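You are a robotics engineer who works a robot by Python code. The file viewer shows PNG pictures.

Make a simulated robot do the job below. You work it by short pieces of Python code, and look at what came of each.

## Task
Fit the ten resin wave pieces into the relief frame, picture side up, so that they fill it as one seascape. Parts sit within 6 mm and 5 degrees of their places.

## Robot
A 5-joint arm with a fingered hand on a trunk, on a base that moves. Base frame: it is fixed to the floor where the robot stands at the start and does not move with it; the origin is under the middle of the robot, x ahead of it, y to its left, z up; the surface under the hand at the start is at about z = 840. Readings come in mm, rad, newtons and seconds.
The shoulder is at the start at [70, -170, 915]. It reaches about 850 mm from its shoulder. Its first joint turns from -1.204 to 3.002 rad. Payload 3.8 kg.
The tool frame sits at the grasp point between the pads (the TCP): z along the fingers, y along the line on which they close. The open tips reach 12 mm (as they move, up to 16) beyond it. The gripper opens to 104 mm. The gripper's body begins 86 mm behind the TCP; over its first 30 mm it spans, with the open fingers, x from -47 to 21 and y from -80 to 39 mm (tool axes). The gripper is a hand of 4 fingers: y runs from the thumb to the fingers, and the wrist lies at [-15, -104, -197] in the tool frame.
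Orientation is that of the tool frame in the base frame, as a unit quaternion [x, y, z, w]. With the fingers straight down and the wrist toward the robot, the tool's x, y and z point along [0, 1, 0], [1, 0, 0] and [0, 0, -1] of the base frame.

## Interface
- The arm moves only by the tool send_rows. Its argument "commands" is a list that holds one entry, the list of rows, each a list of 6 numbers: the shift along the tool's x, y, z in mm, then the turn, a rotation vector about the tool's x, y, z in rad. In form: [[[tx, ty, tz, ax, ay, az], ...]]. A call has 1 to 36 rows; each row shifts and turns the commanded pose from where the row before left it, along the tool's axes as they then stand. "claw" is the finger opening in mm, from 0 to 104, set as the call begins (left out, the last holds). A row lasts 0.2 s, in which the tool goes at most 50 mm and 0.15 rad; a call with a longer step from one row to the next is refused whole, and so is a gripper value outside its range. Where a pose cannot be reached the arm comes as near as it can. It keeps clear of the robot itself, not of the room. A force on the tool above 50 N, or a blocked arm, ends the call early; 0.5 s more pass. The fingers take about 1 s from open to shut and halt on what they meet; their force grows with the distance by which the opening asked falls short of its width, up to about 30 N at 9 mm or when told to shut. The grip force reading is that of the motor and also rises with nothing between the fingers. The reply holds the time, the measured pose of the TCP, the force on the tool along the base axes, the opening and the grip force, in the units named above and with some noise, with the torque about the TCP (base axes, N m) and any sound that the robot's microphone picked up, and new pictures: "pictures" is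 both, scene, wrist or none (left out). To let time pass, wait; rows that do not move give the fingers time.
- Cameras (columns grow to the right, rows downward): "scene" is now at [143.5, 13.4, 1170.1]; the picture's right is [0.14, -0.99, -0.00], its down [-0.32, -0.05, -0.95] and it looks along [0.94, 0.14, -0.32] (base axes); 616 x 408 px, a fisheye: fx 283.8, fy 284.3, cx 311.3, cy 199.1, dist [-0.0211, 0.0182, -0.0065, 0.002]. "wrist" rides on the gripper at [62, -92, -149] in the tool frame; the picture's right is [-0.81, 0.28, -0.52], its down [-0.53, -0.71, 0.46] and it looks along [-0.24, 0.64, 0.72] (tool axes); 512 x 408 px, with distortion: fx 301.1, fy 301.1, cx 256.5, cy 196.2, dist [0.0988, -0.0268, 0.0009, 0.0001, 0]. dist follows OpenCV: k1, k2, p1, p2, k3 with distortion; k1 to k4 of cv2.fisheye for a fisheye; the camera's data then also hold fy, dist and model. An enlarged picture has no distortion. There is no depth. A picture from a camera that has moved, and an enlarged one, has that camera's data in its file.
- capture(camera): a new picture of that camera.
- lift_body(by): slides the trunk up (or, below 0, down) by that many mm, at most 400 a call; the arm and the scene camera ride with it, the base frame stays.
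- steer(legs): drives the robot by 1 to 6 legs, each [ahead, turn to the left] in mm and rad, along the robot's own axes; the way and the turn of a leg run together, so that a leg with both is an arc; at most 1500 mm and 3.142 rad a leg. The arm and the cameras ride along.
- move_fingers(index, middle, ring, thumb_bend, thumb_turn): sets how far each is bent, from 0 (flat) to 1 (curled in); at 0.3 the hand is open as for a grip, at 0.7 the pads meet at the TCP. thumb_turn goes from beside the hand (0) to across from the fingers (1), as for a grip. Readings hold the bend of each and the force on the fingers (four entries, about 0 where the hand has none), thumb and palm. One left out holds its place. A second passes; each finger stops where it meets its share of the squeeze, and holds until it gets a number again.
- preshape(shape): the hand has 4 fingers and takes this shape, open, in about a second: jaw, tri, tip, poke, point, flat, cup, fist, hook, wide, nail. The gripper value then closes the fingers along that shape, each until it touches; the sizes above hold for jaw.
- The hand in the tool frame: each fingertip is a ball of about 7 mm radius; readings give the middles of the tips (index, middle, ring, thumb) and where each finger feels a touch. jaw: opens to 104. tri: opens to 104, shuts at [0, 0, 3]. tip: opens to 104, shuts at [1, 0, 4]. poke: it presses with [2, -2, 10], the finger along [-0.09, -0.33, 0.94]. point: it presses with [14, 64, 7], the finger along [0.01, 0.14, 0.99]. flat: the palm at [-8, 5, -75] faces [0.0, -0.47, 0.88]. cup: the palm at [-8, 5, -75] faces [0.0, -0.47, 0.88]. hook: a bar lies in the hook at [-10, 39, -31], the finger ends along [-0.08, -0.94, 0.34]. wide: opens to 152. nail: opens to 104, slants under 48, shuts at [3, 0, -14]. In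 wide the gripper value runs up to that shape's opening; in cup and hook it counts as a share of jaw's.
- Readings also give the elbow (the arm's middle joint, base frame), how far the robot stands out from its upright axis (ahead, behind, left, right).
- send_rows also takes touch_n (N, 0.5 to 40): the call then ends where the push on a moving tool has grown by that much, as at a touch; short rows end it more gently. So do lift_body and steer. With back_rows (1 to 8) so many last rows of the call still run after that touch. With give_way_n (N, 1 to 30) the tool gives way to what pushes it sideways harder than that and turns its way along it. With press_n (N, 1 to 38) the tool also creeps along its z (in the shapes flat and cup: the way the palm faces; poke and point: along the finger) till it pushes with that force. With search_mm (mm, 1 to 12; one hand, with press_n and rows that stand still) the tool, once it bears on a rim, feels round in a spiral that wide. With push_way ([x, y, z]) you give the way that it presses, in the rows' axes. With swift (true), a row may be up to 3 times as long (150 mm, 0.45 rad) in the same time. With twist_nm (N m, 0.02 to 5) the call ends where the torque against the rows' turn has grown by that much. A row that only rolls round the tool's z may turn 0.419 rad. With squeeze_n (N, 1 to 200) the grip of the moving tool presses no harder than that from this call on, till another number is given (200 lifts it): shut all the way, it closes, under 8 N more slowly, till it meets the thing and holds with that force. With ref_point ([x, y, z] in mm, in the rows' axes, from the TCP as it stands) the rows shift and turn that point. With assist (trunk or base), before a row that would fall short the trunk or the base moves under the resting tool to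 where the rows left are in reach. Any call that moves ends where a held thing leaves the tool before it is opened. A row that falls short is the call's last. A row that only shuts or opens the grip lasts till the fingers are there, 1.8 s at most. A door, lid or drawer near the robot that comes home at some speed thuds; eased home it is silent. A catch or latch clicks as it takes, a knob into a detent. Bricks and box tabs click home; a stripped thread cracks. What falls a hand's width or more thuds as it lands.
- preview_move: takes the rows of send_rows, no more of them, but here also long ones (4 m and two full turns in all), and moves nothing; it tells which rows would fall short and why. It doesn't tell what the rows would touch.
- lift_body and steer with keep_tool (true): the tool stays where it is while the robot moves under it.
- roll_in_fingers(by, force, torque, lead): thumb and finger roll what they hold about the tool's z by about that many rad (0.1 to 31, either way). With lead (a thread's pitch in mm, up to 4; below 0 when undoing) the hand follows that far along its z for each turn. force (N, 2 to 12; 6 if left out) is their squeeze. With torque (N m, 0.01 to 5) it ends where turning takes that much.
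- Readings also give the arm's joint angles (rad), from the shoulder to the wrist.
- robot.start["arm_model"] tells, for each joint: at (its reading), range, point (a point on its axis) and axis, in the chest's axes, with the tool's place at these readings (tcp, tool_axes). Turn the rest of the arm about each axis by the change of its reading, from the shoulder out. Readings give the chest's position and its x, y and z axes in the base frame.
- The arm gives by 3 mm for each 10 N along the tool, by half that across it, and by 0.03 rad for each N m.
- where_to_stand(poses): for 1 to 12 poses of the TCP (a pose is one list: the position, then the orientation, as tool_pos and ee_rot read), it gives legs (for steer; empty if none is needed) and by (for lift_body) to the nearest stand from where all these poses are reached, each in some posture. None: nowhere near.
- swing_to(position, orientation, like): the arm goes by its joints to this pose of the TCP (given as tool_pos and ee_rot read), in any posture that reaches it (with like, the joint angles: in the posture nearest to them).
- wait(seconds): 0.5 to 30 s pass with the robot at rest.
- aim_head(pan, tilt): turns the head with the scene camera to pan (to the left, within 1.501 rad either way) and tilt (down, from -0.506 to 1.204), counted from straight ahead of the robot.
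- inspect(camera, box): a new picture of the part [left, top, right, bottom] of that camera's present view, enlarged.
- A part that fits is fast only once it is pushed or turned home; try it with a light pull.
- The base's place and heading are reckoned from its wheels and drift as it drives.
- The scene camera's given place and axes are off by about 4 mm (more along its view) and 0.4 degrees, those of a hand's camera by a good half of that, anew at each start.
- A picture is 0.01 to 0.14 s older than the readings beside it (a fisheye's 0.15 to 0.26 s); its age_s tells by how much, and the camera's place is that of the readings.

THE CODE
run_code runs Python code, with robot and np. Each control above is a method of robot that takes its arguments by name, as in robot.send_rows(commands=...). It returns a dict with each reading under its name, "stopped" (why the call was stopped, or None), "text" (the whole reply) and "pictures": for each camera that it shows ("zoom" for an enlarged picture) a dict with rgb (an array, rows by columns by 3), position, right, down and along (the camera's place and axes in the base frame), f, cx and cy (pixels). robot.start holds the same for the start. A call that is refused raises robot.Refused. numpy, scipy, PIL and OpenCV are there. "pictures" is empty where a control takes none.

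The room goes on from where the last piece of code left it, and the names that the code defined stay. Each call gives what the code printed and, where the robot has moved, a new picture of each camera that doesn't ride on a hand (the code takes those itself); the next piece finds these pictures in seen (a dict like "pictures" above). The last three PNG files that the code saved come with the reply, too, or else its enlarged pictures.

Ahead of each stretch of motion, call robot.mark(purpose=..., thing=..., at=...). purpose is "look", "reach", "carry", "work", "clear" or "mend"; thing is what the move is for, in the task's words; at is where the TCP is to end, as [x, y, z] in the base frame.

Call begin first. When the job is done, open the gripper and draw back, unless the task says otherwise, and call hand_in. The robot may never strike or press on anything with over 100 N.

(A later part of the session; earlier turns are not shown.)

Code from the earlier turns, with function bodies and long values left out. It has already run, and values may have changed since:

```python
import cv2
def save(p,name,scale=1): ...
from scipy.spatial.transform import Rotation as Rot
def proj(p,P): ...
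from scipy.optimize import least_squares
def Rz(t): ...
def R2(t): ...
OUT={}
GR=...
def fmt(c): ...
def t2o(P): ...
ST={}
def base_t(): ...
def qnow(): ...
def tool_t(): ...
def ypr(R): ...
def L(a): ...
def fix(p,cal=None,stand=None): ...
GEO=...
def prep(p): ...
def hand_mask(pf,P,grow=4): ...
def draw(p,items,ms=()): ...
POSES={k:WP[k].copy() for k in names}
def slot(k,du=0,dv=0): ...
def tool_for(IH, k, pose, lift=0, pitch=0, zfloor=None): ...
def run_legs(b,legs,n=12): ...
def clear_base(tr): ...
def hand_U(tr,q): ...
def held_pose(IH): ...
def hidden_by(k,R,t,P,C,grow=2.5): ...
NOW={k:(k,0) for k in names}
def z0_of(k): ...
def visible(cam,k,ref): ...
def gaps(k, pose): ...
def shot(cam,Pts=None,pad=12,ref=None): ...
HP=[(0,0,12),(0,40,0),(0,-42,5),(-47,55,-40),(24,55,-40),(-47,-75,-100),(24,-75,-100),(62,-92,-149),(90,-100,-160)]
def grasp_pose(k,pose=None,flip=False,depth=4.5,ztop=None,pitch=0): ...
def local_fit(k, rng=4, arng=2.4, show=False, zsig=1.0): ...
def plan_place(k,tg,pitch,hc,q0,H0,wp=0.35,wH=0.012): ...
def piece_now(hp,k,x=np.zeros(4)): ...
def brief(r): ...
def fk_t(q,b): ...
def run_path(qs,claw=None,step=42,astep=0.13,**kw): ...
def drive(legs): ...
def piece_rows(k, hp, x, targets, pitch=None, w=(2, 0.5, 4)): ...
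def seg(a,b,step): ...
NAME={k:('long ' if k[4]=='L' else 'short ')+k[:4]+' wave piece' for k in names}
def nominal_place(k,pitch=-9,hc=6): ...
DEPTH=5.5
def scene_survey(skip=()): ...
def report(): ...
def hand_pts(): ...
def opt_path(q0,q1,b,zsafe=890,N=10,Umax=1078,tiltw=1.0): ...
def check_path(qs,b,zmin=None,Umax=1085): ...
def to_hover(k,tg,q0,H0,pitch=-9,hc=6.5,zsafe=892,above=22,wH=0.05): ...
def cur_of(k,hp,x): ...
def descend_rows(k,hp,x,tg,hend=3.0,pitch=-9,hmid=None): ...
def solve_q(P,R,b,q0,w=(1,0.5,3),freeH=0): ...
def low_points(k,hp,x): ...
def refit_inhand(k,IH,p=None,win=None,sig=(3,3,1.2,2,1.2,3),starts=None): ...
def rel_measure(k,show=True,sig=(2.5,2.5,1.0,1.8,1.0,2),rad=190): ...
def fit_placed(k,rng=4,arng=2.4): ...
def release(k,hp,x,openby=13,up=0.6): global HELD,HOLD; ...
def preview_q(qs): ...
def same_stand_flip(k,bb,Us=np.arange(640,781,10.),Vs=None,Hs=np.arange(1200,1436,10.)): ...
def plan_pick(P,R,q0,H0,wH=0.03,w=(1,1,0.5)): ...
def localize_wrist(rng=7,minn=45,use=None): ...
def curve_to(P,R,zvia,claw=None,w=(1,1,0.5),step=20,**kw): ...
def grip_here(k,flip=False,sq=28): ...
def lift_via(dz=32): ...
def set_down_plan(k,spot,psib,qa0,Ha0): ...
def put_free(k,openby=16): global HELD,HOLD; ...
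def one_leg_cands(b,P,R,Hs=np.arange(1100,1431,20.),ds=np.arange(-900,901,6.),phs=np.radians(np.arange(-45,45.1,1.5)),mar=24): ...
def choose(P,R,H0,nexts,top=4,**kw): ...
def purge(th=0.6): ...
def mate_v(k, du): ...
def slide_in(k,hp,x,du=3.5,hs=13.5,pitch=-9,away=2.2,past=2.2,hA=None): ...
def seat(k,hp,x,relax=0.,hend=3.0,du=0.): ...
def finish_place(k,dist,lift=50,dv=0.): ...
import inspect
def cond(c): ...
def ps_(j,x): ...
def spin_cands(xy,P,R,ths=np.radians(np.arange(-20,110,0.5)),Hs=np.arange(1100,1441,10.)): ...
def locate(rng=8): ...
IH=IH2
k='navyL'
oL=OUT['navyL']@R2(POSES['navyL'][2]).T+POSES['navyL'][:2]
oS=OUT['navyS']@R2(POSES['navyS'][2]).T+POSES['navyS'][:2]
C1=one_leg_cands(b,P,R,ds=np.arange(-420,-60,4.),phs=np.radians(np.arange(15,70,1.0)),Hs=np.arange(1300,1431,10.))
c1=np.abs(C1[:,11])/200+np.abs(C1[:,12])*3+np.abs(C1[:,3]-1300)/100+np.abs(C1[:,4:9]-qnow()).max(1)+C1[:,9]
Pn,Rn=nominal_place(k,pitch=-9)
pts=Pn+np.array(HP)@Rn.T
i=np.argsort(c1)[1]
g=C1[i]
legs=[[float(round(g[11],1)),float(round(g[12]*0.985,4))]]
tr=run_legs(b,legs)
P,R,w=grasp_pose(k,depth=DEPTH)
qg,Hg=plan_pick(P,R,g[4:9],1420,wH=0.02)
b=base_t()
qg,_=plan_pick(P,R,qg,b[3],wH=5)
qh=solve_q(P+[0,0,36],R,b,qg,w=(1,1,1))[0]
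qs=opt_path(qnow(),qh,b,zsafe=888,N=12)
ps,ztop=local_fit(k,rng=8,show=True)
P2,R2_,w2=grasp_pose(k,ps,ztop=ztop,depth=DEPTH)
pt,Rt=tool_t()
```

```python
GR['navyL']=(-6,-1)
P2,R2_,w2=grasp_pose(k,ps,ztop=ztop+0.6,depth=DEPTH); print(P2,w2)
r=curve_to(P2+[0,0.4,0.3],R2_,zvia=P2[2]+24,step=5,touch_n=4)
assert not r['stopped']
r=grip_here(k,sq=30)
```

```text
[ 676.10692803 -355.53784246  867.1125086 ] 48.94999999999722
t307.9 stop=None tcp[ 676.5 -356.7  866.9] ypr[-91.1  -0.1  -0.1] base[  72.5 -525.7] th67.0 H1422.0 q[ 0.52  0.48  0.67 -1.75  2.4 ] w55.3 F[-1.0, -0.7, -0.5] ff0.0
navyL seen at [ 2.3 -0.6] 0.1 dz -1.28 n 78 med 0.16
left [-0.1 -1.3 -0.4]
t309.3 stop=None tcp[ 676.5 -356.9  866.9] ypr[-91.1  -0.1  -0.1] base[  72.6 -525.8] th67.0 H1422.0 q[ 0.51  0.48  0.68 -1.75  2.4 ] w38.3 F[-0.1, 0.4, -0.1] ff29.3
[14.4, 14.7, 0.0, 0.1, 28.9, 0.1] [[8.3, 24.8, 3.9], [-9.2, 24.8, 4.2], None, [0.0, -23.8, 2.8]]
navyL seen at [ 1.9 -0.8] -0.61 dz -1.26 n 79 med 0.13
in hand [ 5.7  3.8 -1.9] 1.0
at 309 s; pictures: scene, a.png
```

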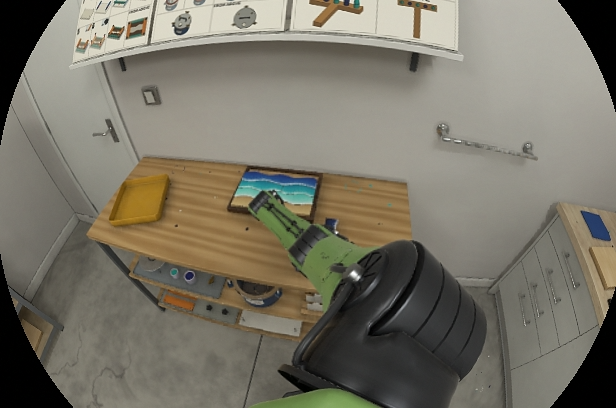

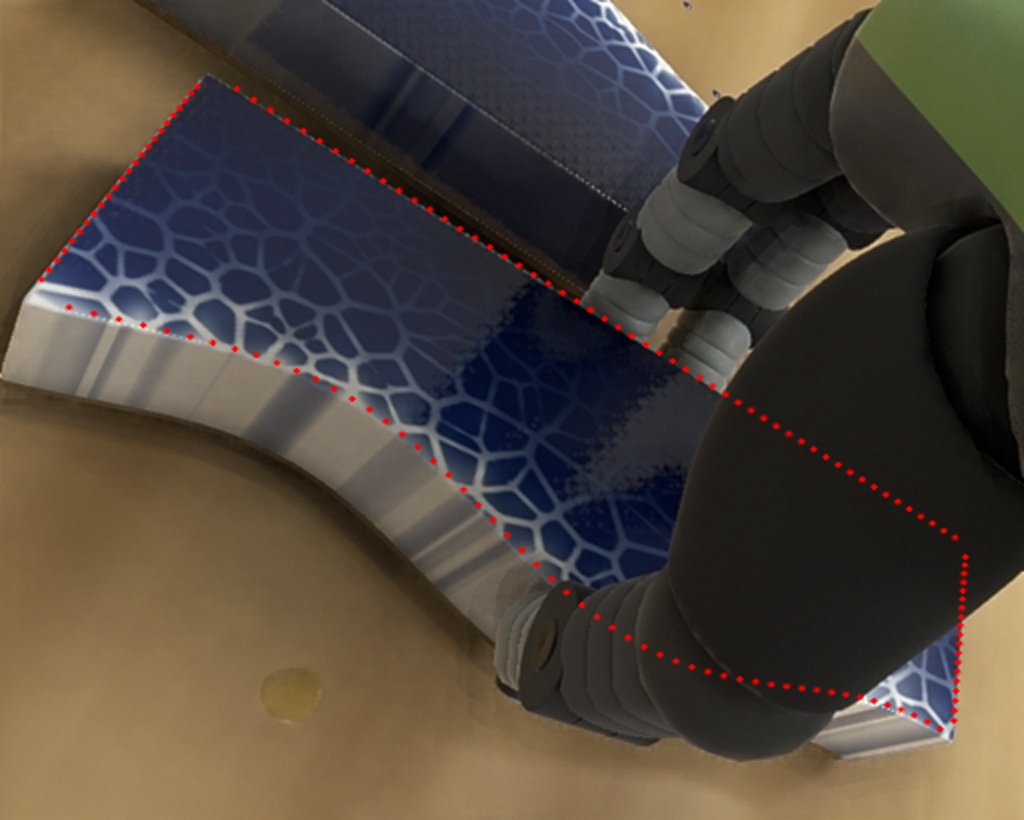

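```python
tg=slot(k,4.2,-1.0)
robot.mark(purpose='carry',thing=NAME[k],at=L(t2o(tool_for(IH,k,tg,8,-10)[0])))
r=brief(robot.lift_body(by=61.0))
IH,p_=refit_inhand(k,IH,starts=[(0,0),(1.7,0),(-1.7,0),(0,1.5),(0,-1.5)]); print(IH[1].round(1),Rot.from_matrix(held_pose(IH)[0]).as_euler('ZYX',degrees=True).round(1))
IHs=(IH[0]@Rot.from_rotvec(np.radians([-0.6,0,0])).as_matrix(),IH[1])
Pp,Rp=tool_for(IHs,k,tg,8,-10); print(Pp,ypr(Rp)); b=base_t()
C1=one_leg_cands(b,Pp,Rp,ds=np.arange(150,420,4.),phs=np.radians(np.arange(-45,0,0.5)),Hs=np.arange(1160,1400,20.)); print(len(C1))
c1=np.abs(C1[:,11])/200+np.abs(C1[:,12])*3+np.abs(C1[:,3]-1420)/100+np.abs(C1[:,4:9]-qnow()).max(1)+C1[:,9]
PS,RS,wS=grasp_pose('navyS',depth=DEPTH)
for i in np.argsort(c1)[:40:3]:
    C2=one_leg_cands(np.r_[C1[i,:3],1400],PS,RS,ds=np.arange(-260,60,5.),phs=np.radians(np.arange(-25,45,1.0)),Hs=np.arange(1200,1441,10.)); s=''
    if len(C2): j=np.argmin(C2[:,9]+np.abs(C2[:,3]-C1[i,3])/100+np.abs(C2[:,11])/200+np.abs(C2[:,12])*3); s=fmt(C2[j])+str(C2[j,11:].round(2))
    print(f'{c1[i]:.1f}',fmt(C1[i]),C1[i,11:].round(3),round(clear_base([C1[i,:3]])),'->',s)
save(cv2.resize(draw(p_,[(k,held_pose(IH))]),None,fx=2,fy=2,interpolation=cv2.INTER_CUBIC),'a.png')
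```

```text
t310.6 stop=None tcp[ 676.7 -355.9  928. ] ypr[-91.1  -0.2  -0.1] base[  71.4 -524.8] th67.0 H1483.6 q[ 0.51  0.48  0.68 -1.74  2.4 ] w38.5 F[0.5, 0.2, -2.4] ff30.4
in hand change [ 0.71  0.18 -0.07 -0.44  2.74  0.73] sd [0.3  0.16 0.4  0.42 0.47 0.25] score 50 [(71, 0.33), (11, 0.21)]
[ 5.8  4.5 -1.8] [-89.3   2.8  -0.4]
[1016.69782591 -140.99984888  891.22078223] [-1.76945477 -7.35694348  0.70338323]
196
5.4 U261 V-261 th42 H1360 q[ 0.75  0.36  0.71 -1.05  0.57] cost0.0 sens0.00 [327.247  -0.445] 31 -> U135 V-409 th58 H1330 q[-0.89  1.46  1.39  0.48  1.05] cost0.9 sens0.00[-194.84    0.28]
5.5 U257 V-264 th42 H1360 q[ 0.77  0.36  0.68 -1.03  0.57] cost0.1 sens0.00 [322.451  -0.436] 35 -> U148 V-393 th57 H1340 q[-0.93  1.45  1.4   0.48  1.02] cost1.2 sens0.00[-169.07    0.26]
5.6 U262 V-262 th41 H1340 q[ 0.76  0.35  0.77 -1.11  0.56] cost0.0 sens0.00 [326.853  -0.454] 29 -> U135 V-416 th60 H1340 q[-0.94  1.44  1.37  0.48  1.05] cost1.2 sens0.00[-199.88    0.33]
5.7 U247 V-275 th43 H1320 q[ 0.83  0.37  0.7  -1.11  0.55] cost0.0 sens0.00 [307.658  -0.428] 46 -> U133 V-419 th61 H1340 q[-0.94  1.44  1.36  0.49  1.06] cost1.2 sens0.00[-184.75    0.31]
5.8 U254 V-271 th42 H1320 q[ 0.79  0.36  0.8  -1.16  0.56] cost0.0 sens0.00 [315.27   -0.445] 38 -> U153 V-381 th54 H1330 q[-0.88  1.46  1.45  0.46  1.  ] cost0.8 sens0.00[-149.12    0.21]
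5.8 U244 V-280 th43 H1300 q[ 0.85  0.37  0.75 -1.17  0.55] cost0.0 sens0.00 [302.492  -0.428] 49 -> U133 V-420 th61 H1340 q[-0.94  1.44  1.36  0.49  1.06] cost1.2 sens0.00[-179.73    0.31]
5.9 U247 V-274 th43 H1340 q[ 0.82  0.38  0.64 -1.05  0.56] cost0.5 sens0.00 [308.     -0.419] 47 -> U133 V-412 th58 H1330 q[-0.89  1.46  1.39  0.48  1.05] cost0.9 sens0.00[-179.61    0.26]
5.9 U251 V-275 th42 H1300 q[ 0.8   0.37  0.84 -1.21  0.55] cost0.0 sens0.00 [310.205  -0.445] 41 -> U170 V-362 th53 H1340 q[-0.94  1.46  1.47  0.46  0.97] cost1.2 sens0.00[-119.23    0.19]
6.0 U255 V-272 th41 H1300 q[ 0.79  0.36  0.86 -1.23  0.55] cost0.0 sens0.00 [315.536  -0.454] 36 -> U138 V-406 th57 H1330 q[-0.89  1.46  1.41  0.48  1.04] cost0.8 sens0.00[-179.24    0.28]
6.0 U262 V-257 th42 H1380 q[ 0.78  0.36  0.6  -0.95  0.57] cost0.8 sens0.00 [331.638  -0.436] 30 -> U137 V-404 th57 H1330 q[-0.89  1.46  1.4   0.48  1.04] cost0.9 sens0.00[-194.04    0.26]
6.1 U224 V-299 th45 H1260 q[ 0.94  0.42  0.69 -1.21  0.53] cost0.1 sens0.00 [274.376  -0.384] 71 -> U142 V-398 th56 H1330 q[-0.89  1.46  1.42  0.47  1.03] cost0.8 sens0.00[-129.16    0.19]
6.1 U264 V-264 th40 H1300 q[ 0.77  0.34  0.91 -1.25  0.55] cost0.0 sens0.00 [327.124  -0.471] 25 -> U134 V-414 th58 H1330 q[-0.89  1.46  1.39  0.48  1.05] cost0.9 sens0.00[-199.41    0.31]
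6.2 U235 V-287 th44 H1300 q[ 0.89  0.39  0.64 -1.12  0.55] cost0.5 sens0.00 [290.307  -0.401] 61 -> U139 V-407 th59 H1340 q[-0.93  1.44  1.38  0.48  1.04] cost1.1 sens0.00[-154.17    0.26]
6.2 U253 V-275 th41 H1280 q[ 0.81  0.36  0.89 -1.28  0.54] cost0.0 sens0.00 [311.714  -0.454] 38 -> U149 V-395 th57 H1340 q[-0.94  1.45  1.41  0.47  1.02] cost1.2 sens0.00[-159.53    0.28]
at 311 s; pictures: scene, a.png
```

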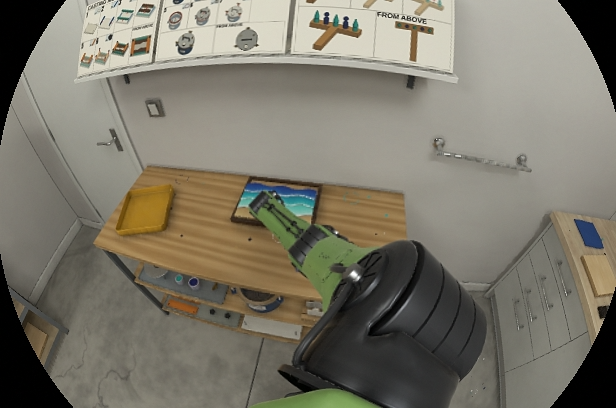

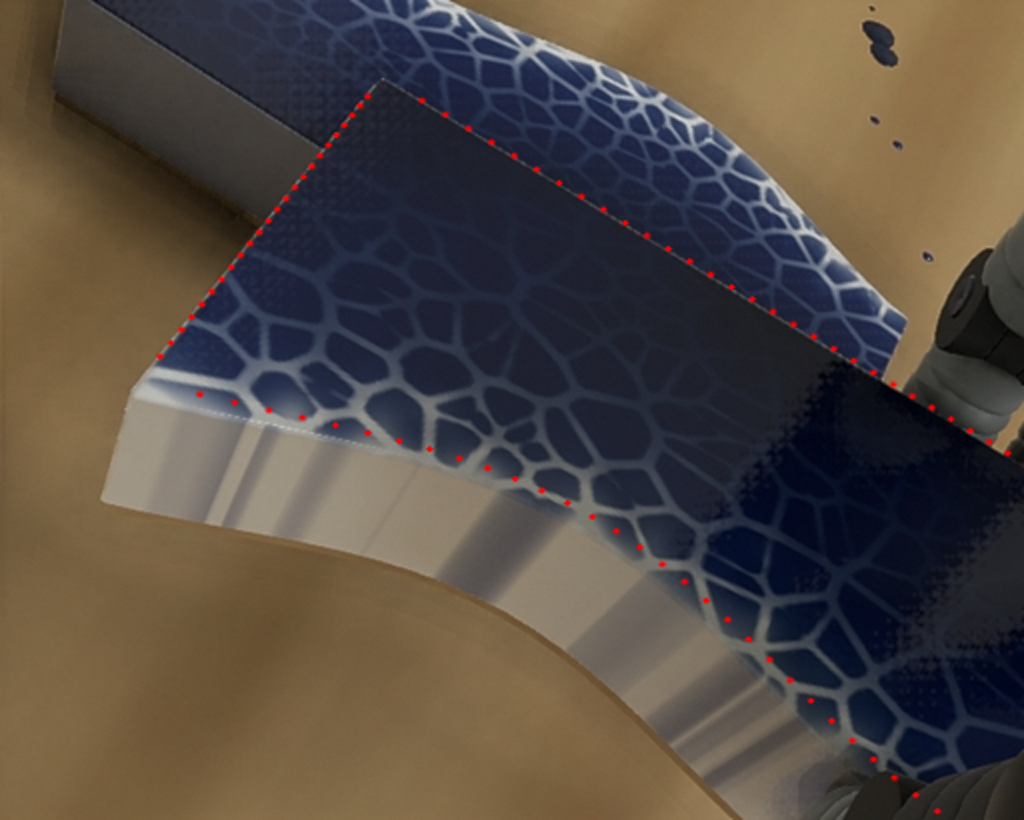

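```python
def edge_meas(p,P,T,win,thr=1.5):
    prep(p); pf=fix(p); uv=proj(pf,P); t=proj(pf,P+T)-uv; t/=np.maximum(np.linalg.norm(t,axis=1,keepdims=True),1e-9); n=np.stack([t[:,1],-t[:,0]],1)
    sc=pf['f']/((P-pf['position'])@pf['along']); wpx=np.maximum(win*sc,1.5); H,W=p['rgb'].shape[:2]
    ok=(uv[:,0]>wpx+4)&(uv[:,0]<W-wpx-5)&(uv[:,1]>wpx+4)&(uv[:,1]<H-wpx-5)&~hand_mask(pf,P); idx=np.where(ok)[0]
    if not len(idx): return None
    ss=np.linspace(-1,1,41); off=ss[None]*wpx[idx,None]
    def samp(o):
        acc=0
        for a in range(-6,7):
            X=uv[idx,None]+n[idx,None]*o[...,None]+a*t[idx,None]; acc=acc+cv2.remap(p['lab'],X[...,0].astype(np.float32),X[...,1].astype(np.float32),cv2.INTER_LINEAR)
        return acc/13
    g=np.linalg.norm((samp(off+0.7)-samp(off-0.7))*[0.8,1.3,1.3],axis=-1)/1.4
    j=(g*np.exp(-(ss/1.5)**2)).argmax(1); gm=g[np.arange(len(idx)),j]; good=(gm>thr)&(j>0)&(j<40); o=off[np.arange(len(j)),j][good]; idx=idx[good]
    return dict(pf=pf,idx=idx,uv=uv[idx]+n[idx]*o[:,None],n=n[idx],sc=sc[idx],g=gm[good]) if len(idx) else None
def solid_edges(k):
    o=OUT[k]*[GEO['su'],GEO['sv']]; h=GEO[k[:4]]-3.0; E=[]
    def add(tag,A,near):
        T=np.gradient(A,axis=0); T/=np.linalg.norm(T,axis=1,keepdims=True); E.extend((tag,a,t,n_) for a,t,n_ in zip(A[1:-1],T[1:-1],np.broadcast_to(near,len(A))[1:-1]))
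    z=lambda A,zz: np.c_[A,np.full(len(A),zz)]
    add(0,z(o[:60],0),0.); add(1,z(o[60:],0),1.); add(2,z(o[60:],-h),1.)
    add(3,z(np.linspace(o[0],o[119],22),0),np.linspace(0,1,22)); add(4,z(np.linspace(o[59],o[60],18),0),np.linspace(0,1,18))
    add(5,np.c_[np.tile(o[119],(12,1)),np.linspace(0,-h,12)],1.); add(6,np.c_[np.tile(o[60],(12,1)),np.linspace(0,-h,12)],1.)
    return [np.array(a) for a in zip(*E)]
def solid_fit(k,IH,sig=(3,3,1.5,2,2.5,3,0.01),wins=(2.0,1.2,0.7,0.5),show=False,d0=0.):
    tag,A,T,nr=solid_edges(k); ref=shot('wrist'); hp=held_pose(IH); W_=A@hp[0].T+hp[1]; ok=~hand_mask(fix(ref),W_); pics=[]
    for sel in (ok&(A[:,1]>35),ok&(A[:,1]<=35)&(A[:,1]>-20),ok&(A[:,1]<=-20)):
        if sel.sum()>=5: pics.append((shot('wrist',W_[sel],pad=10,ref=ref),sel))
    hp=held_pose(IH)
    def P_(x): return (hp[0]@Rot.from_rotvec(np.radians(x[3:6])).as_matrix(),hp[1]+hp[0]@x[:3])
    def pts(x): R_,t_=P_(x); return (A-np.outer(nr,[1,0,0])*(d0+x[6]))@R_.T+t_,T@R_.T
    x=np.zeros(7); wt=np.array([1,0.35,1,1,1,1,1.])[tag]
    for it,w_ in enumerate(wins):
        W_,Tw=pts(x); ms=[]
        for p,sel in pics:
            i=np.where(sel&((tag!=1)|(it>=2)))[0]; m=edge_meas(p,W_[i],Tw[i],w_)
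            if m: m['idx']=i[m['idx']]; ms.append(m)
        def rs(x): W_=pts(x)[0]; return np.concatenate([((proj(m['pf'],W_[m['idx']])-m['uv'])*m['n']).sum(1)/m['sc'] for m in ms])
        ii=np.concatenate([m['idx'] for m in ms])
        s_=least_squares(lambda x: np.r_[rs(x)*wt[ii]/0.25,x/sig],x,loss='soft_l1'); x=s_.x
    r=rs(x); print('solid fit',x.round(2),'sd',np.sqrt(np.diag(np.linalg.inv(s_.jac.T@s_.jac))).round(2),{int(t_):(int((tag[ii]==t_).sum()),float(np.median(r[tag[ii]==t_]).round(2))) for t_ in np.unique(tag[ii])})
    if show:
        ims=[]
        for p,sel in pics:
            im=np.clip(p['rgb']*1.4,0,255).astype(np.uint8)
            for u,v in proj(fix(p),pts(x)[0][sel]): cv2.circle(im,(int(u*16),int(v*16)),14,(255,0,0),-1,cv2.LINE_AA,4)
            ims.append(im)
        save(cv2.resize(np.concatenate(ims,1),None,fx=1.28,fy=1.28,interpolation=cv2.INTER_CUBIC),'a.png')
    pt,Rt=tool_t(); R_,t_=P_(x); return (Rt.T@R_,Rt.T@(t_-pt)),x
IH0=(IH[0]@Rot.from_rotvec(np.radians([0,-2.7,-0.7])).as_matrix(),np.array([5.7,3.8,-1.9]))
IHa,xa=solid_fit(k,IH0); print(IHa[1].round(1),Rot.from_matrix(held_pose(IHa)[0]).as_euler('ZYX',degrees=True).round(1))
IHb,xb=solid_fit(k,IHa,sig=(3,3,1.5,2,2.5,3,1.5),show=True); print(IHb[1].round(1),Rot.from_matrix(held_pose(IHb)[0]).as_euler('ZYX',degrees=True).round(1))
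```

```text
solid fit [-1.2   0.04  0.42  0.17  0.06  0.41 -0.  ] sd [0.12 0.07 0.15 0.16 0.29 0.08 0.01] {0: (23, 0.11), 1: (30, 0.03), 2: (29, 0.0), 3: (20, -0.09), 4: (7, -0.05), 5: (10, 0.01), 6: (10, 0.0)}
[ 5.7  2.6 -2.3] [-89.5   0.2  -0.3]
solid fit [-0.26 -0.03  0.13  0.09 -0.09  0.03 -0.17] sd [0.35 0.12 0.31 0.31 0.29 0.13 0.2 ] {0: (23, 0.05), 1: (32, 0.05), 2: (29, -0.0), 3: (20, -0.09), 4: (7, -0.05), 5: (10, -0.01), 6: (10, -0.0)}
[ 5.7  2.3 -2.4] [-89.5   0.1  -0.2]
at 311 s; pictures: a.png
```

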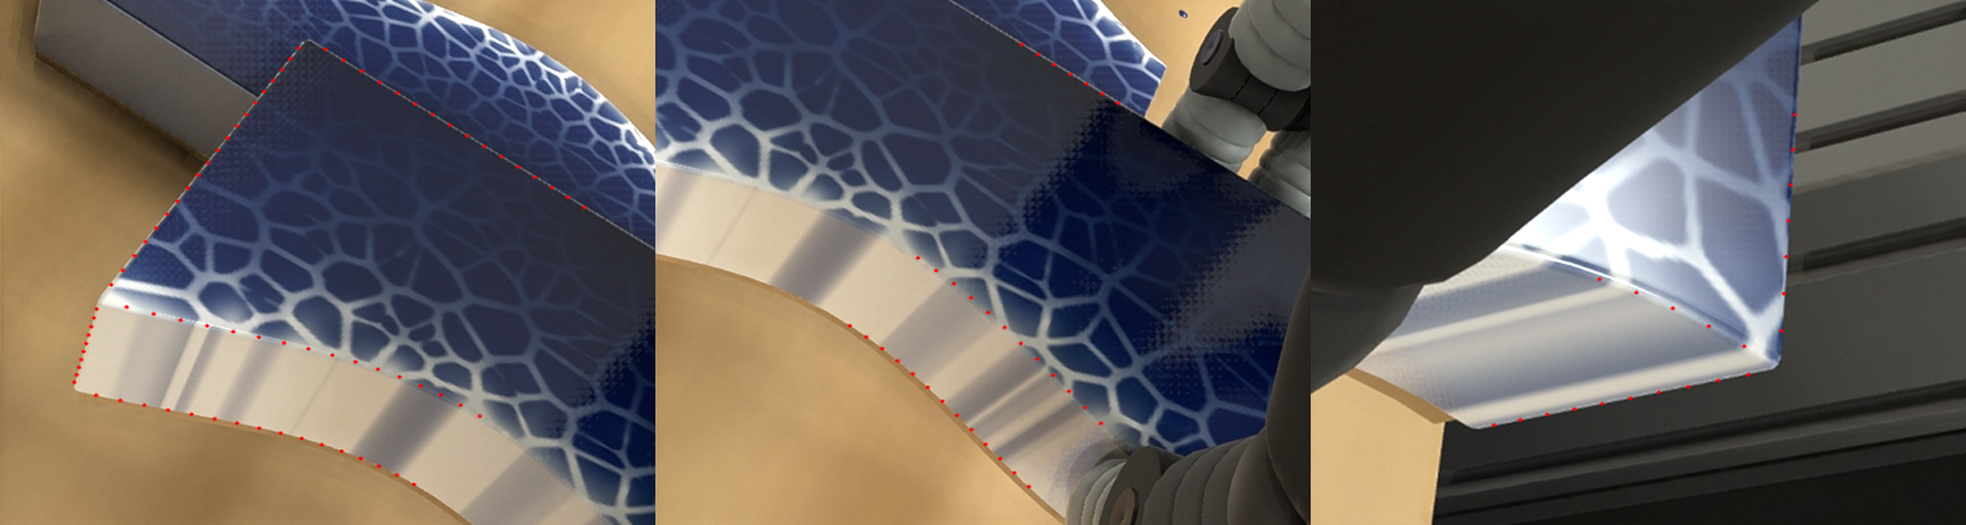

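```python
src=inspect.getsource(solid_fit).replace("ok=~hand_mask(fix(ref),W_); pics=[]","ok=~hand_mask(fix(ref),W_)&~occluded(W_,fix(ref)['position']); pics=[]")
def occluded(W_,C):
    m=np.zeros(len(W_),bool)
    for j in NOW:
        if NOW[j][1]: m|=hidden_by(j,Rz(POSES[NOW[j][0]][2]),np.r_[POSES[NOW[j][0]][:2],GEO['zt']+GEO[j[:4]]+z0_of(j)+1.5],W_,C,2.0)
    return m
exec(src)
refit_old=refit_inhand
def refit_inhand(k,IH,p=None,sig=None,starts=None):
    IH1,x1=solid_fit(k,IH,sig=(2.5,2.5,1.0,2,1.0,3,0.01),wins=(2.5,1.5,0.8,0.5))
    if np.abs(x1).max()>0.9: IH1,x1=solid_fit(k,IH1,sig=(2.5,2.5,1.0,2,1.0,3,0.01))
    return IH1,p
IH,_=refit_inhand(k,IHa)
IHs=(IH[0]@Rot.from_rotvec(np.radians([-0.4,0,0])).as_matrix(),IH[1])
Pp,Rp=tool_for(IHs,k,tg,8,-10); print(Pp,ypr(Rp)); b=base_t()
C1=one_leg_cands(b,Pp,Rp,ds=np.arange(250,360,3.),phs=np.radians(np.arange(-35,-15,0.25)),Hs=np.array([1300.,1320])); 
i=np.argmin(np.abs(C1[:,0]-250)/10+np.abs(C1[:,3]-1320)/40+C1[:,9]); g=C1[i]; print(fmt(g),g[11:])
legs=[[float(round(g[11],1)),float(round(g[12]*0.985,4))]]; tr=run_legs(b,legs); print(legs,clear_base(tr),hand_U(tr,qnow()))
drive(legs); locate()
IH,_=refit_inhand(k,IH)
for H0 in (1280,1300,1320,1340): plan_place(k,tg,-10,8,g[4:9],H0,wH=0.05)
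```

```text
solid fit [ 0.05  0.07 -0.12 -0.18 -0.01 -0.07 -0.  ] sd [0.11 0.07 0.15 0.16 0.28 0.08 0.01] {0: (23, 0.08), 1: (31, 0.1), 2: (29, 0.01), 3: (20, -0.1), 4: (7, -0.04), 5: (10, -0.01), 6: (10, -0.02)}
[1018.4188335  -141.0180909   890.76840134] [ -1.38490191 -10.00336485   0.50777591]
U252 V-277 th41 H1300 q[ 0.88  0.34  0.7  -1.19  0.52] cost0.0 sens0.00 [309.62295262  -0.45814893]
[[309.6, -0.4513]] 39.5368681514899 990.8052006774262
t313.9 stop=None tcp[ 871.8 -387.9  927.2] ypr[-117.1   -0.1   -0.1] base[ 254.8 -273.6] th41.0 H1482.1 q[ 0.51  0.48  0.67 -1.75  2.4 ] w37.4 F[0.6, 0.5, -1.6] ff28.8
expected [ 251.4 -276.1] 41.2 settled by [0.5 0.3]
  scene blueL [2.3 7.3] 0.54 (96, 0.14) 
  scene mintL [2.2 7. ] 0.64 (80, 0.06) 
  scene sandL [1.  4.6] 0.37 (121, 0.09) 
corr [1.8 6.3] 0.71 err [0.2 0.9 1. ]
base [ 252.7 -272.7] 40.4 clear 37
solid fit [-0.21 -0.03 -0.03 -0.16  0.11  1.25  0.  ] sd [0.11 0.06 0.14 0.14 0.28 0.07 0.01] {0: (23, -0.0), 1: (29, -0.02), 2: (29, 0.01), 3: (20, -0.03), 4: (6, -0.03), 5: (10, 0.06), 6: (10, 0.01)}
solid fit [-0.02 -0.03  0.06  0.09  0.12  0.04  0.  ] sd [0.11 0.06 0.14 0.14 0.28 0.08 0.01] {0: (23, -0.01), 1: (31, 0.0), 2: (29, 0.03), 3: (20, -0.03), 4: (6, -0.02), 5: (10, 0.04), 6: (10, -0.0)}
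place q [ 0.89  0.35  0.76 -1.29  0.52] H 1276.4 left-over [0.17 1.34 0.02]
place q [ 0.91  0.35  0.68 -1.23  0.52] H 1292.3 left-over [0.28 2.01 0.03]
place q [ 0.93  0.34  0.6  -1.17  0.51] H 1304.9 left-over [0.44 2.6  0.04]
place q [ 0.95  0.34  0.53 -1.13  0.51] H 1314.0 left-over [0.63 2.91 0.06]
at 314 s; pictures: scene, a.png
```

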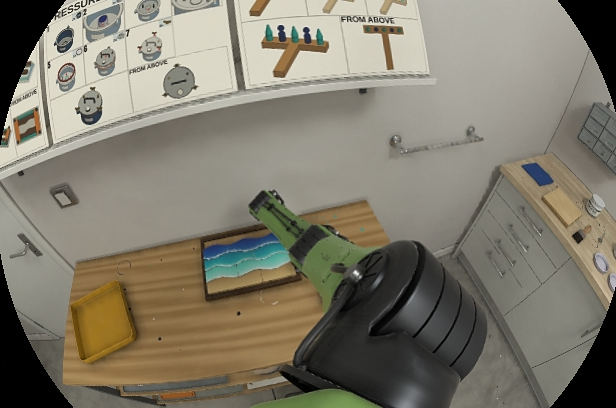

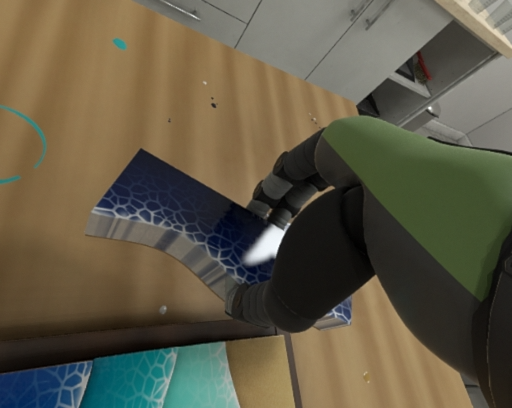

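```python
tgh=slot(k,5.5,-1.2)
for H0 in (1240,1255): plan_place(k,tg,-10,8,g[4:9],H0,wH=0.2)
qh,Hh=plan_place(k,tgh,-9.5,36,g[4:9],1262,wH=0.2)
bH=base_t(); qs=opt_path(qnow(),qh,bH,zsafe=899,N=12,Umax=1072,tiltw=3); check_path(qs,bH,893,Umax=1086)
hpts=hand_pts()
print(np.array([np.r_[fk_t(q,bH)[0],ypr(fk_t(q,bH)[1]),(fk_t(q,bH)[0]+hpts@fk_t(q,bH)[1].T)[:,0].max(),fk_t(q,bH)[2][3]] for q in qs]).round(0))
```

```text
place q [ 0.89  0.36  0.9  -1.4   0.51] H 1240.0 left-over [0.04 0.32 0.  ]
place q [ 0.89  0.36  0.85 -1.36  0.52] H 1254.9 left-over [0.08 0.66 0.01]
place q [ 0.89  0.36  0.91 -1.41  0.51] H 1262.0 left-over [0.07 0.6  0.01]
path: lowest 900, farthest 1082, tilt 15
[[ 868. -393.  928. -118.   -0.   -0.  995.  904. -294. 1125.]
 [ 887. -378.  938. -110.   -3.   -2. 1007.  910. -288. 1142.]
 [ 904. -362.  950. -101.   -6.   -3. 1017.  916. -281. 1158.]
 [ 920. -345.  963.  -93.   -9.   -4. 1024.  921. -274. 1175.]
 [ 935. -328.  977.  -84.  -12.   -4. 1027.  925. -266. 1191.]
 [ 948. -310.  991.  -74.  -13.   -3. 1039.  929. -257. 1208.]
 [ 960. -291. 1007.  -65.  -15.   -2. 1049.  932. -247. 1224.]
 [ 971. -270. 1023.  -56.  -15.   -1. 1055.  934. -236. 1241.]
 [ 979. -248. 1039.  -46.  -15.   -1. 1057.  937. -223. 1257.]
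 [ 987. -226. 1056.  -37.  -15.   -0. 1056.  939. -209. 1273.]
 [ 993. -203. 1073.  -28.  -15.    0. 1061.  941. -194. 1291.]
 [1000. -181. 1092.  -19.  -14.    0. 1067.  943. -179. 1309.]
 [1008. -160. 1114.  -11.  -12.    0. 1074.  946. -165. 1328.]
 [1020. -141. 1139.   -3.  -10.    0. 1082.  950. -153. 1351.]]
at 314 s; pictures: none, as the robot has not moved
```

```python
qh,Hh=plan_place(k,tgh,-9.0,36,g[4:9],1286,wH=0.3)
qs=opt_path(qnow(),qh,bH,zsafe=899,N=12,Umax=1072,tiltw=3); check_path(qs,bH,893,Umax=1086); print(fk_t(qh,bH)[2].round(0))
run_path(qs)
x,hp=rel_measure(k,show=False,rad=260)
pn,h,pit,rol=piece_now(hp,k,x); print(pn-tgh,h)
save(cv2.resize(shot('wrist')['rgb'],None,fx=2,fy=2,interpolation=cv2.INTER_CUBIC),'a.png')
```

```text
place q [ 0.89  0.36  0.84 -1.34  0.52] H 1285.9 left-over [0.17 1.47 0.02]
path: lowest 900, farthest 1082, tilt 16
[[ 371. -304. 1482.]
 [ 416. -356. 1482.]
 [ 695. -275. 1304.]
 [ 952. -153. 1328.]
 [ 976. -154. 1278.]]
t317.9 stop=None tcp[1020.6 -140.2 1112.8] ypr[ -2.5 -10.4   0.2] base[ 251.8 -271.6] th40.4 H1484.4 q[ 0.89  0.36  0.83 -1.34  0.52] w37.7 F[-0.7, 0.4, -2.0] ff28.6
solid fit [-0.62 -0.84  0.58  0.36  0.99 -1.03  0.  ] sd [0.11 0.07 0.14 0.15 0.29 0.08 0.01] {0: (23, -0.07), 1: (32, 0.0), 2: (27, -0.05), 3: (20, 0.04), 4: (6, 0.03), 5: (10, -0.14), 6: (10, 0.01)}
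solid fit [ 0.02  0.01  0.03 -0.07 -0.03  0.    0.  ] sd [0.11 0.07 0.14 0.15 0.28 0.08 0.01] {0: (23, -0.06), 1: (32, 0.01), 2: (27, -0.02), 3: (20, 0.03), 4: (8, 0.03), 5: (10, -0.13), 6: (10, 0.0)}
surroundings offset [-0.7  -1.25 -0.37  0.22] sd [0.04 0.06 0.02 0.16] [('frame', 48, 0.41), ('frame', 17, 0.34), ('mintS', 8, 0.14), ('tealL', 87, 0.24), ('tealS', 27, 0.51), ('blueS', 100, 0.19), ('blueL', 106, 0.19)]
piece [1014.71 -134.27   -0.51] height 230.9 pitch -11.6 roll 0.2 {'far': 2.9, 'left': 0.2, 'blueS': (0.2, 2.0), 'blueL': (0.3, 0.9)}
[-2.93724735  1.22491705 -0.5112664 ] 230.90399754485645
at 318 s; pictures: scene, a.png
```

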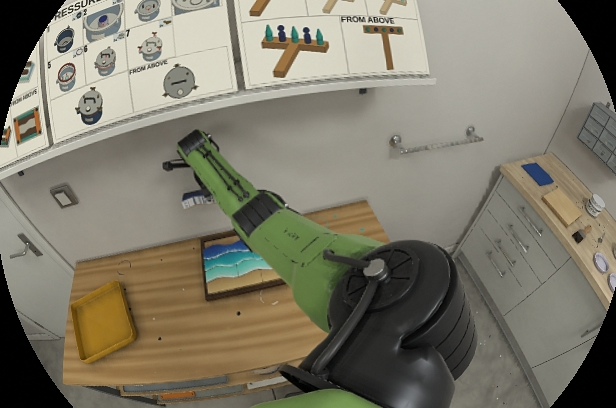

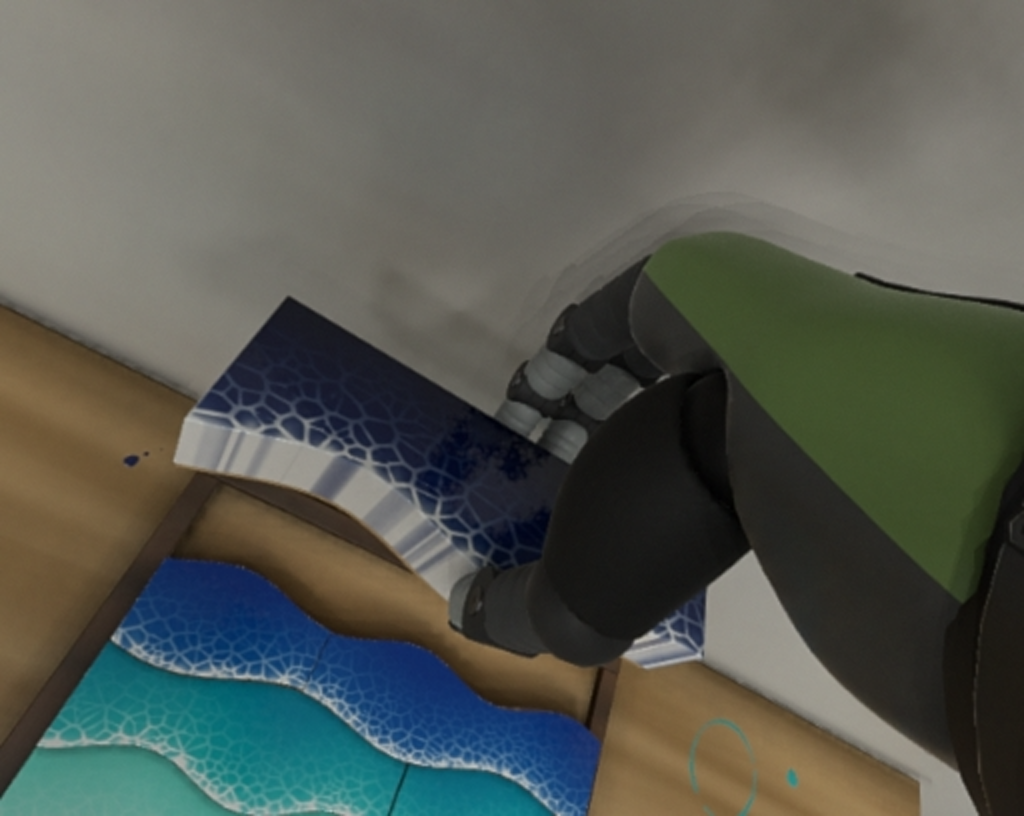

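```python
r=brief(robot.lift_body(by=float(round(-(h-37),1))))
x,hp=rel_measure(k,rad=230); low_points(k,hp,x)
```

```text
t320.7 stop=None tcp[1019.6 -139.5  919.2] ypr[ -2.6 -10.4   0.1] base[ 251.8 -272.5] th40.4 H1290.5 q[ 0.89  0.36  0.83 -1.34  0.52] w37.6 F[0.7, -1.0, -2.2] ff28.2
solid fit [-0.44  0.4   0.64  0.71  0.58  1.4   0.  ] sd [0.12 0.07 0.16 0.16 0.3  0.08 0.01] {0: (23, -0.08), 1: (31, 0.02), 2: (29, -0.05), 3: (20, 0.06), 4: (7, -0.18), 5: (7, -0.16), 6: (10, 0.14)}
solid fit [-0.03 -0.01  0.05  0.04  0.02  0.02  0.  ] sd [0.12 0.07 0.16 0.16 0.3  0.08 0.01] {0: (23, -0.06), 1: (30, 0.02), 2: (29, -0.05), 3: (20, 0.05), 4: (7, -0.17), 5: (7, -0.17), 6: (10, 0.14)}
surroundings offset [-0.32  0.25 -0.23  0.04] sd [0.05 0.08 0.03 0.16] [('frame', 23, 0.24), ('frame', 17, 0.6), ('tealL', 8, 0.12), ('blueS', 71, 0.1), ('blueS', 16, 0.05), ('blueL', 37, 0.1), ('blueL', 9, 0.05)]
piece [1014.49 -134.96    0.75] height 39.0 pitch -12.2 roll 1.4 {'far': 2.8, 'left': 0.9, 'blueS': (-0.3, 0.5), 'blueL': (0.8, 2.3)}
   far-left h 36.3 gap right 299.8 left 1.0 far 4.7
   far-right h 32.5 gap right 137.7 left 163.1 far 4.0
   near-right h 40.4 gap right 137.4 left 163.4 far 40.8
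   near-left h 46.4 gap right 299.4 left 1.4 far 51.1
   lowest h 32.5 gap right 137.7 left 163.1 far 4.0
at 321 s; pictures: scene, a.png
```

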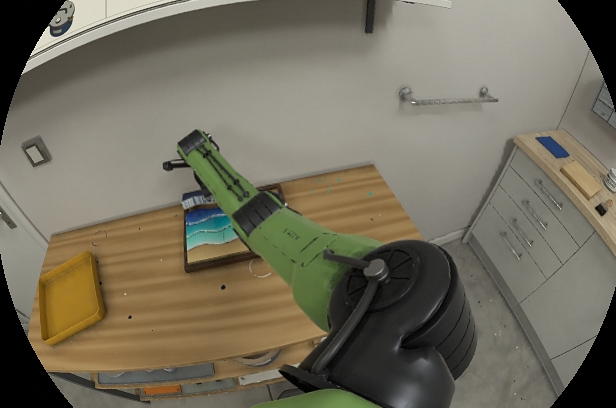

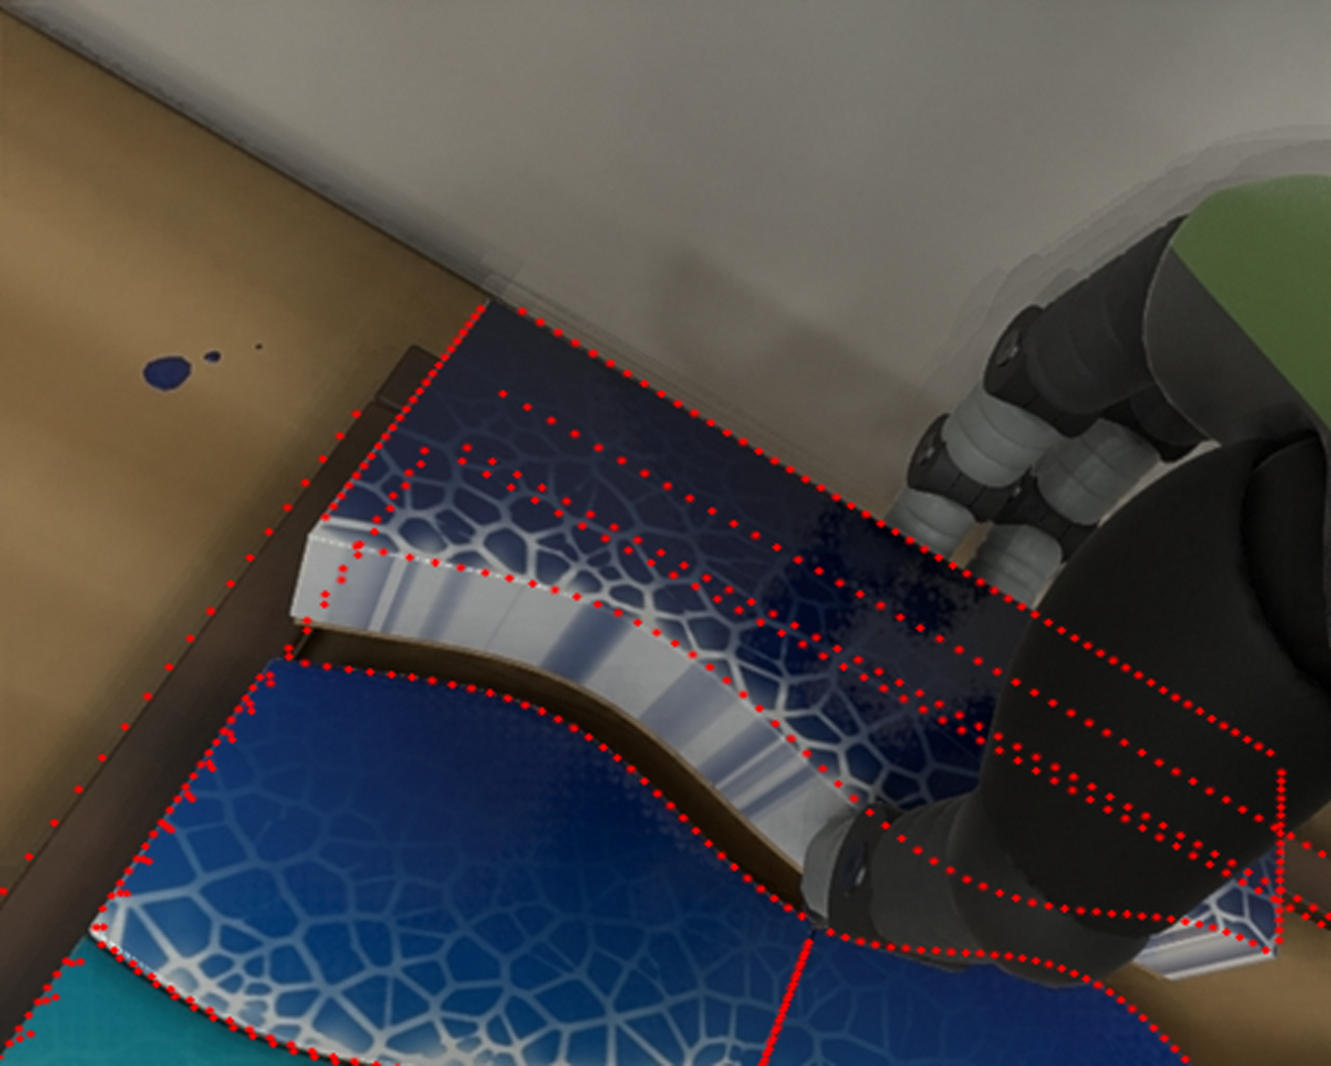

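```python
def tuck(k,hp,x,pts,pitch=-10.5,touch=4):
    cur=cur_of(k,hp,x); tgs=[]; a=cur
    for (du,V_,h_,st_) in pts:
        b_=np.r_[slot(k,du)[0],V_,0,h_]; tgs+=seg(a,b_,st_); a=b_
    rows=piece_rows(k,hp,x,tgs,pitch=pitch); pv=robot.preview_move(commands=[rows]); assert 'would fall short' not in pv
    r=brief(robot.send_rows(commands=[rows],touch_n=touch)); x,hp=rel_measure(k,rad=230); low_points(k,hp,x); return x,hp
v_=slot(k,0,-1.1)[1]
x,hp=tuck(k,hp,x,[(5.5,v_,32,3.5),(5.5,v_,15,4.5),(2.3,v_,14,1.3)],pitch=-10)
```

```text
left-over turn [1.39 4.4  0.15]
t322.0 stop=stopped in row 4: the force on the tool changed by as much as was asked; the commanded pose now lies on the row's line, as far along as the tool got tcp[1021.7 -139.6  914.2] ypr[ -2.8 -12.   -0.1] base[ 251.9 -272.4] th40.4 H1290.5 q[ 0.93  0.35  0.72 -1.3   0.51] w37.2 F[-0.7, 0.3, -1.6] ff28.5
solid fit [ 0.24  0.38 -0.73 -0.68 -0.26 -0.91  0.  ] sd [0.12 0.07 0.15 0.15 0.29 0.08 0.01] {0: (23, -0.04), 1: (32, 0.04), 2: (29, -0.05), 3: (20, 0.09), 4: (7, -0.09), 5: (8, -0.24), 6: (10, 0.09)}
solid fit [ 0.01 -0.   -0.01  0.   -0.   -0.01  0.  ] sd [0.11 0.07 0.15 0.15 0.29 0.08 0.01] {0: (23, -0.04), 1: (33, 0.07), 2: (29, -0.06), 3: (20, 0.09), 4: (7, -0.1), 5: (8, -0.22), 6: (10, 0.09)}
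surroundings offset [-0.18 -0.37 -0.16  0.17] sd [0.05 0.08 0.03 0.16] [('frame', 21, 0.25), ('frame', 17, 0.6), ('tealL', 2, 0.05), ('blueS', 69, 0.1), ('blueS', 19, 0.12), ('blueL', 38, 0.1), ('blueL', 8, 0.1)]
piece [1016.83 -134.91   -0.48] height 31.6 pitch -13.6 roll 0.4 {'far': 0.8, 'left': 0.9, 'blueS': (2.4, 3.9), 'blueL': (2.3, 3.0)}
   far-left h 27.1 gap right 299.4 left 1.4 far 1.1
   far-right h 25.9 gap right 137.3 left 163.5 far 3.2
   near-right h 34.8 gap right 137.7 left 163.1 far 39.8
   near-left h 38.2 gap right 299.9 left 0.9 far 47.3
   lowest h 25.9 gap right 137.3 left 163.5 far 3.2
at 322 s; pictures: scene, a.png
```

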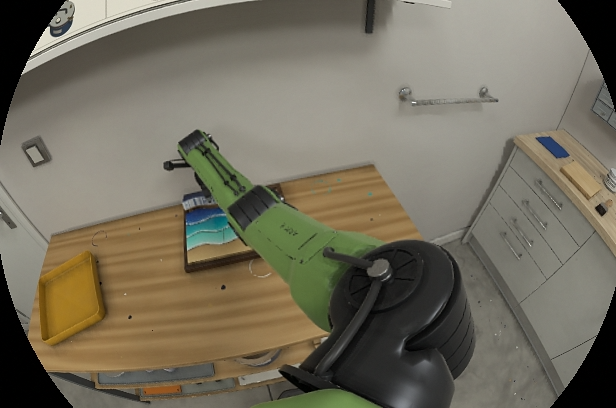

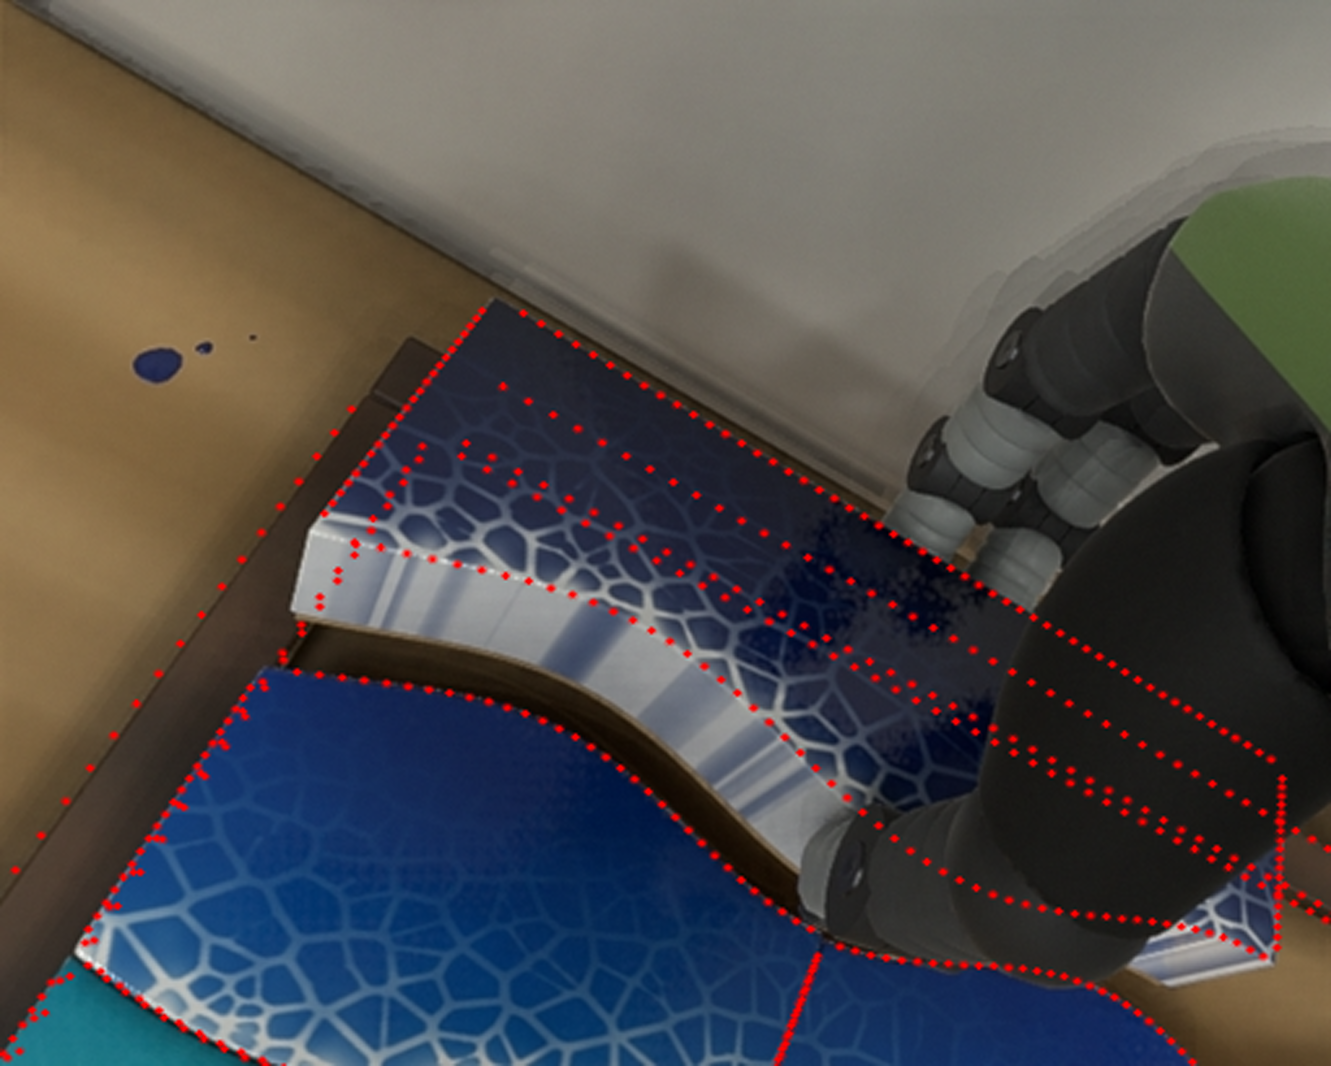

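```python
ref=shot('wrist'); pf=fix(ref)
Vs=np.arange(-330,200,10.); im=ref['rgb'].copy()
p=shot('wrist',np.array([[1090,40,840],[1115,40,840],[1090,-40,840],[1115,-40,860]],float),pad=14,ref=ref); im=np.clip(p['rgb']*1.4,0,255).astype(np.uint8)
for U_,col in ((1090,(255,0,0)),(1100,(0,255,0)),(1110,(0,0,255))):
    for u,v in proj(fix(p),np.c_[np.full(len(Vs),U_),Vs,np.full(len(Vs),GEO['zt'])]):
        if abs(u)<2000 and abs(v)<2000: cv2.circle(im,(int(u*16),int(v*16)),24,col,-1,cv2.LINE_AA,4)
ps_=shot('scene',np.array([tool_t()[0]+d for d in ([0,90,-30],[80,-60,150],[-60,60,150],[80,-90,-60])]),pad=8)
save(np.concatenate([cv2.resize(im,(1004,800),interpolation=cv2.INTER_CUBIC),cv2.resize(ps_['rgb'],(800,800),interpolation=cv2.INTER_CUBIC)],1),'a.png')
print(r['text'][:900] if 'text' in r else ''); print({a:ST[a] for a in ('stopped','ft_force','wrist_torque','finger forces','touch','fingertips','joint angles')})
```

```text
t: 320.7
tool_pos: [1028.1, -40.0, 919.2]
ee_rot: [0.683, 0.725, -0.065, -0.063]
ft_force: [0.7, -1.0, -2.2]
wrist_torque: [-0.01, 0.06, 0.02]
gripper_width: 37.6
finger_force: 28.2
shape: tri
bend: [0.53, 0.53, 1.0, 0.55, 1.0]
finger forces: [14.4, 13.4, 0.0, 0.0, 27.1, 0.0]
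fingertips: [[9.1, 28.7, 3.2], [-9.1, 28.6, 3.9], [-25.0, -4.0, -65.2], [0.2, -28.5, 3.4]]
touch: [[8.8, 24.9, 3.7], [-9.1, 25.2, 4.2], -, [-1.2, -24.0, 3.1]]
joint angles: [0.887, 0.356, 0.0, 0.829, 0.0, -1.335, 0.517]
elbow: [719.8, -208.3, 1112.6]
trunk travel left (down, up): [-742.0, 198.0]
robot x, y, heading: [275.7, -251.5, 0.814]
stands out: [725.0, 272.0, 309.0, 464.0]
chest position: [278.6, -253.3, 1290.5]
chest axes: [[0.6888, 0.725, -0.0002], [-0.725, 0.6888, 0.0002], [0.0003, 0.0, 1.0]]
head pan, tilt: [-1.0, 0.801]
{'stopped': "stopped in row 4: the force on the tool changed by as much as was asked; the commanded pose now lies on the row's line, as far along as the tool got", 'ft_force': [-0.7, 0.3, -1.6], 'wrist_torque': [-0.05, 0.0, 0.01], 'finger forces': [14.0, 15.4, 0.0, 0.0, 27.8, 0.0], 'touch': [[9.4, 24.9, 3.7], [-8.3, 25.0, 4.5], None, [-0.1, -23.9, 2.9]], 'fingertips': [[9.1, 28.7, 3.2], [-9.1, 28.6, 3.9], [-25.0, -4.0, -65.2], [0.2, -28.5, 3.4]], 'joint angles': [0.934, 0.354, 0.0, 0.724, 0.0, -1.3, 0.508]}
at 322 s; pictures: a.png
```

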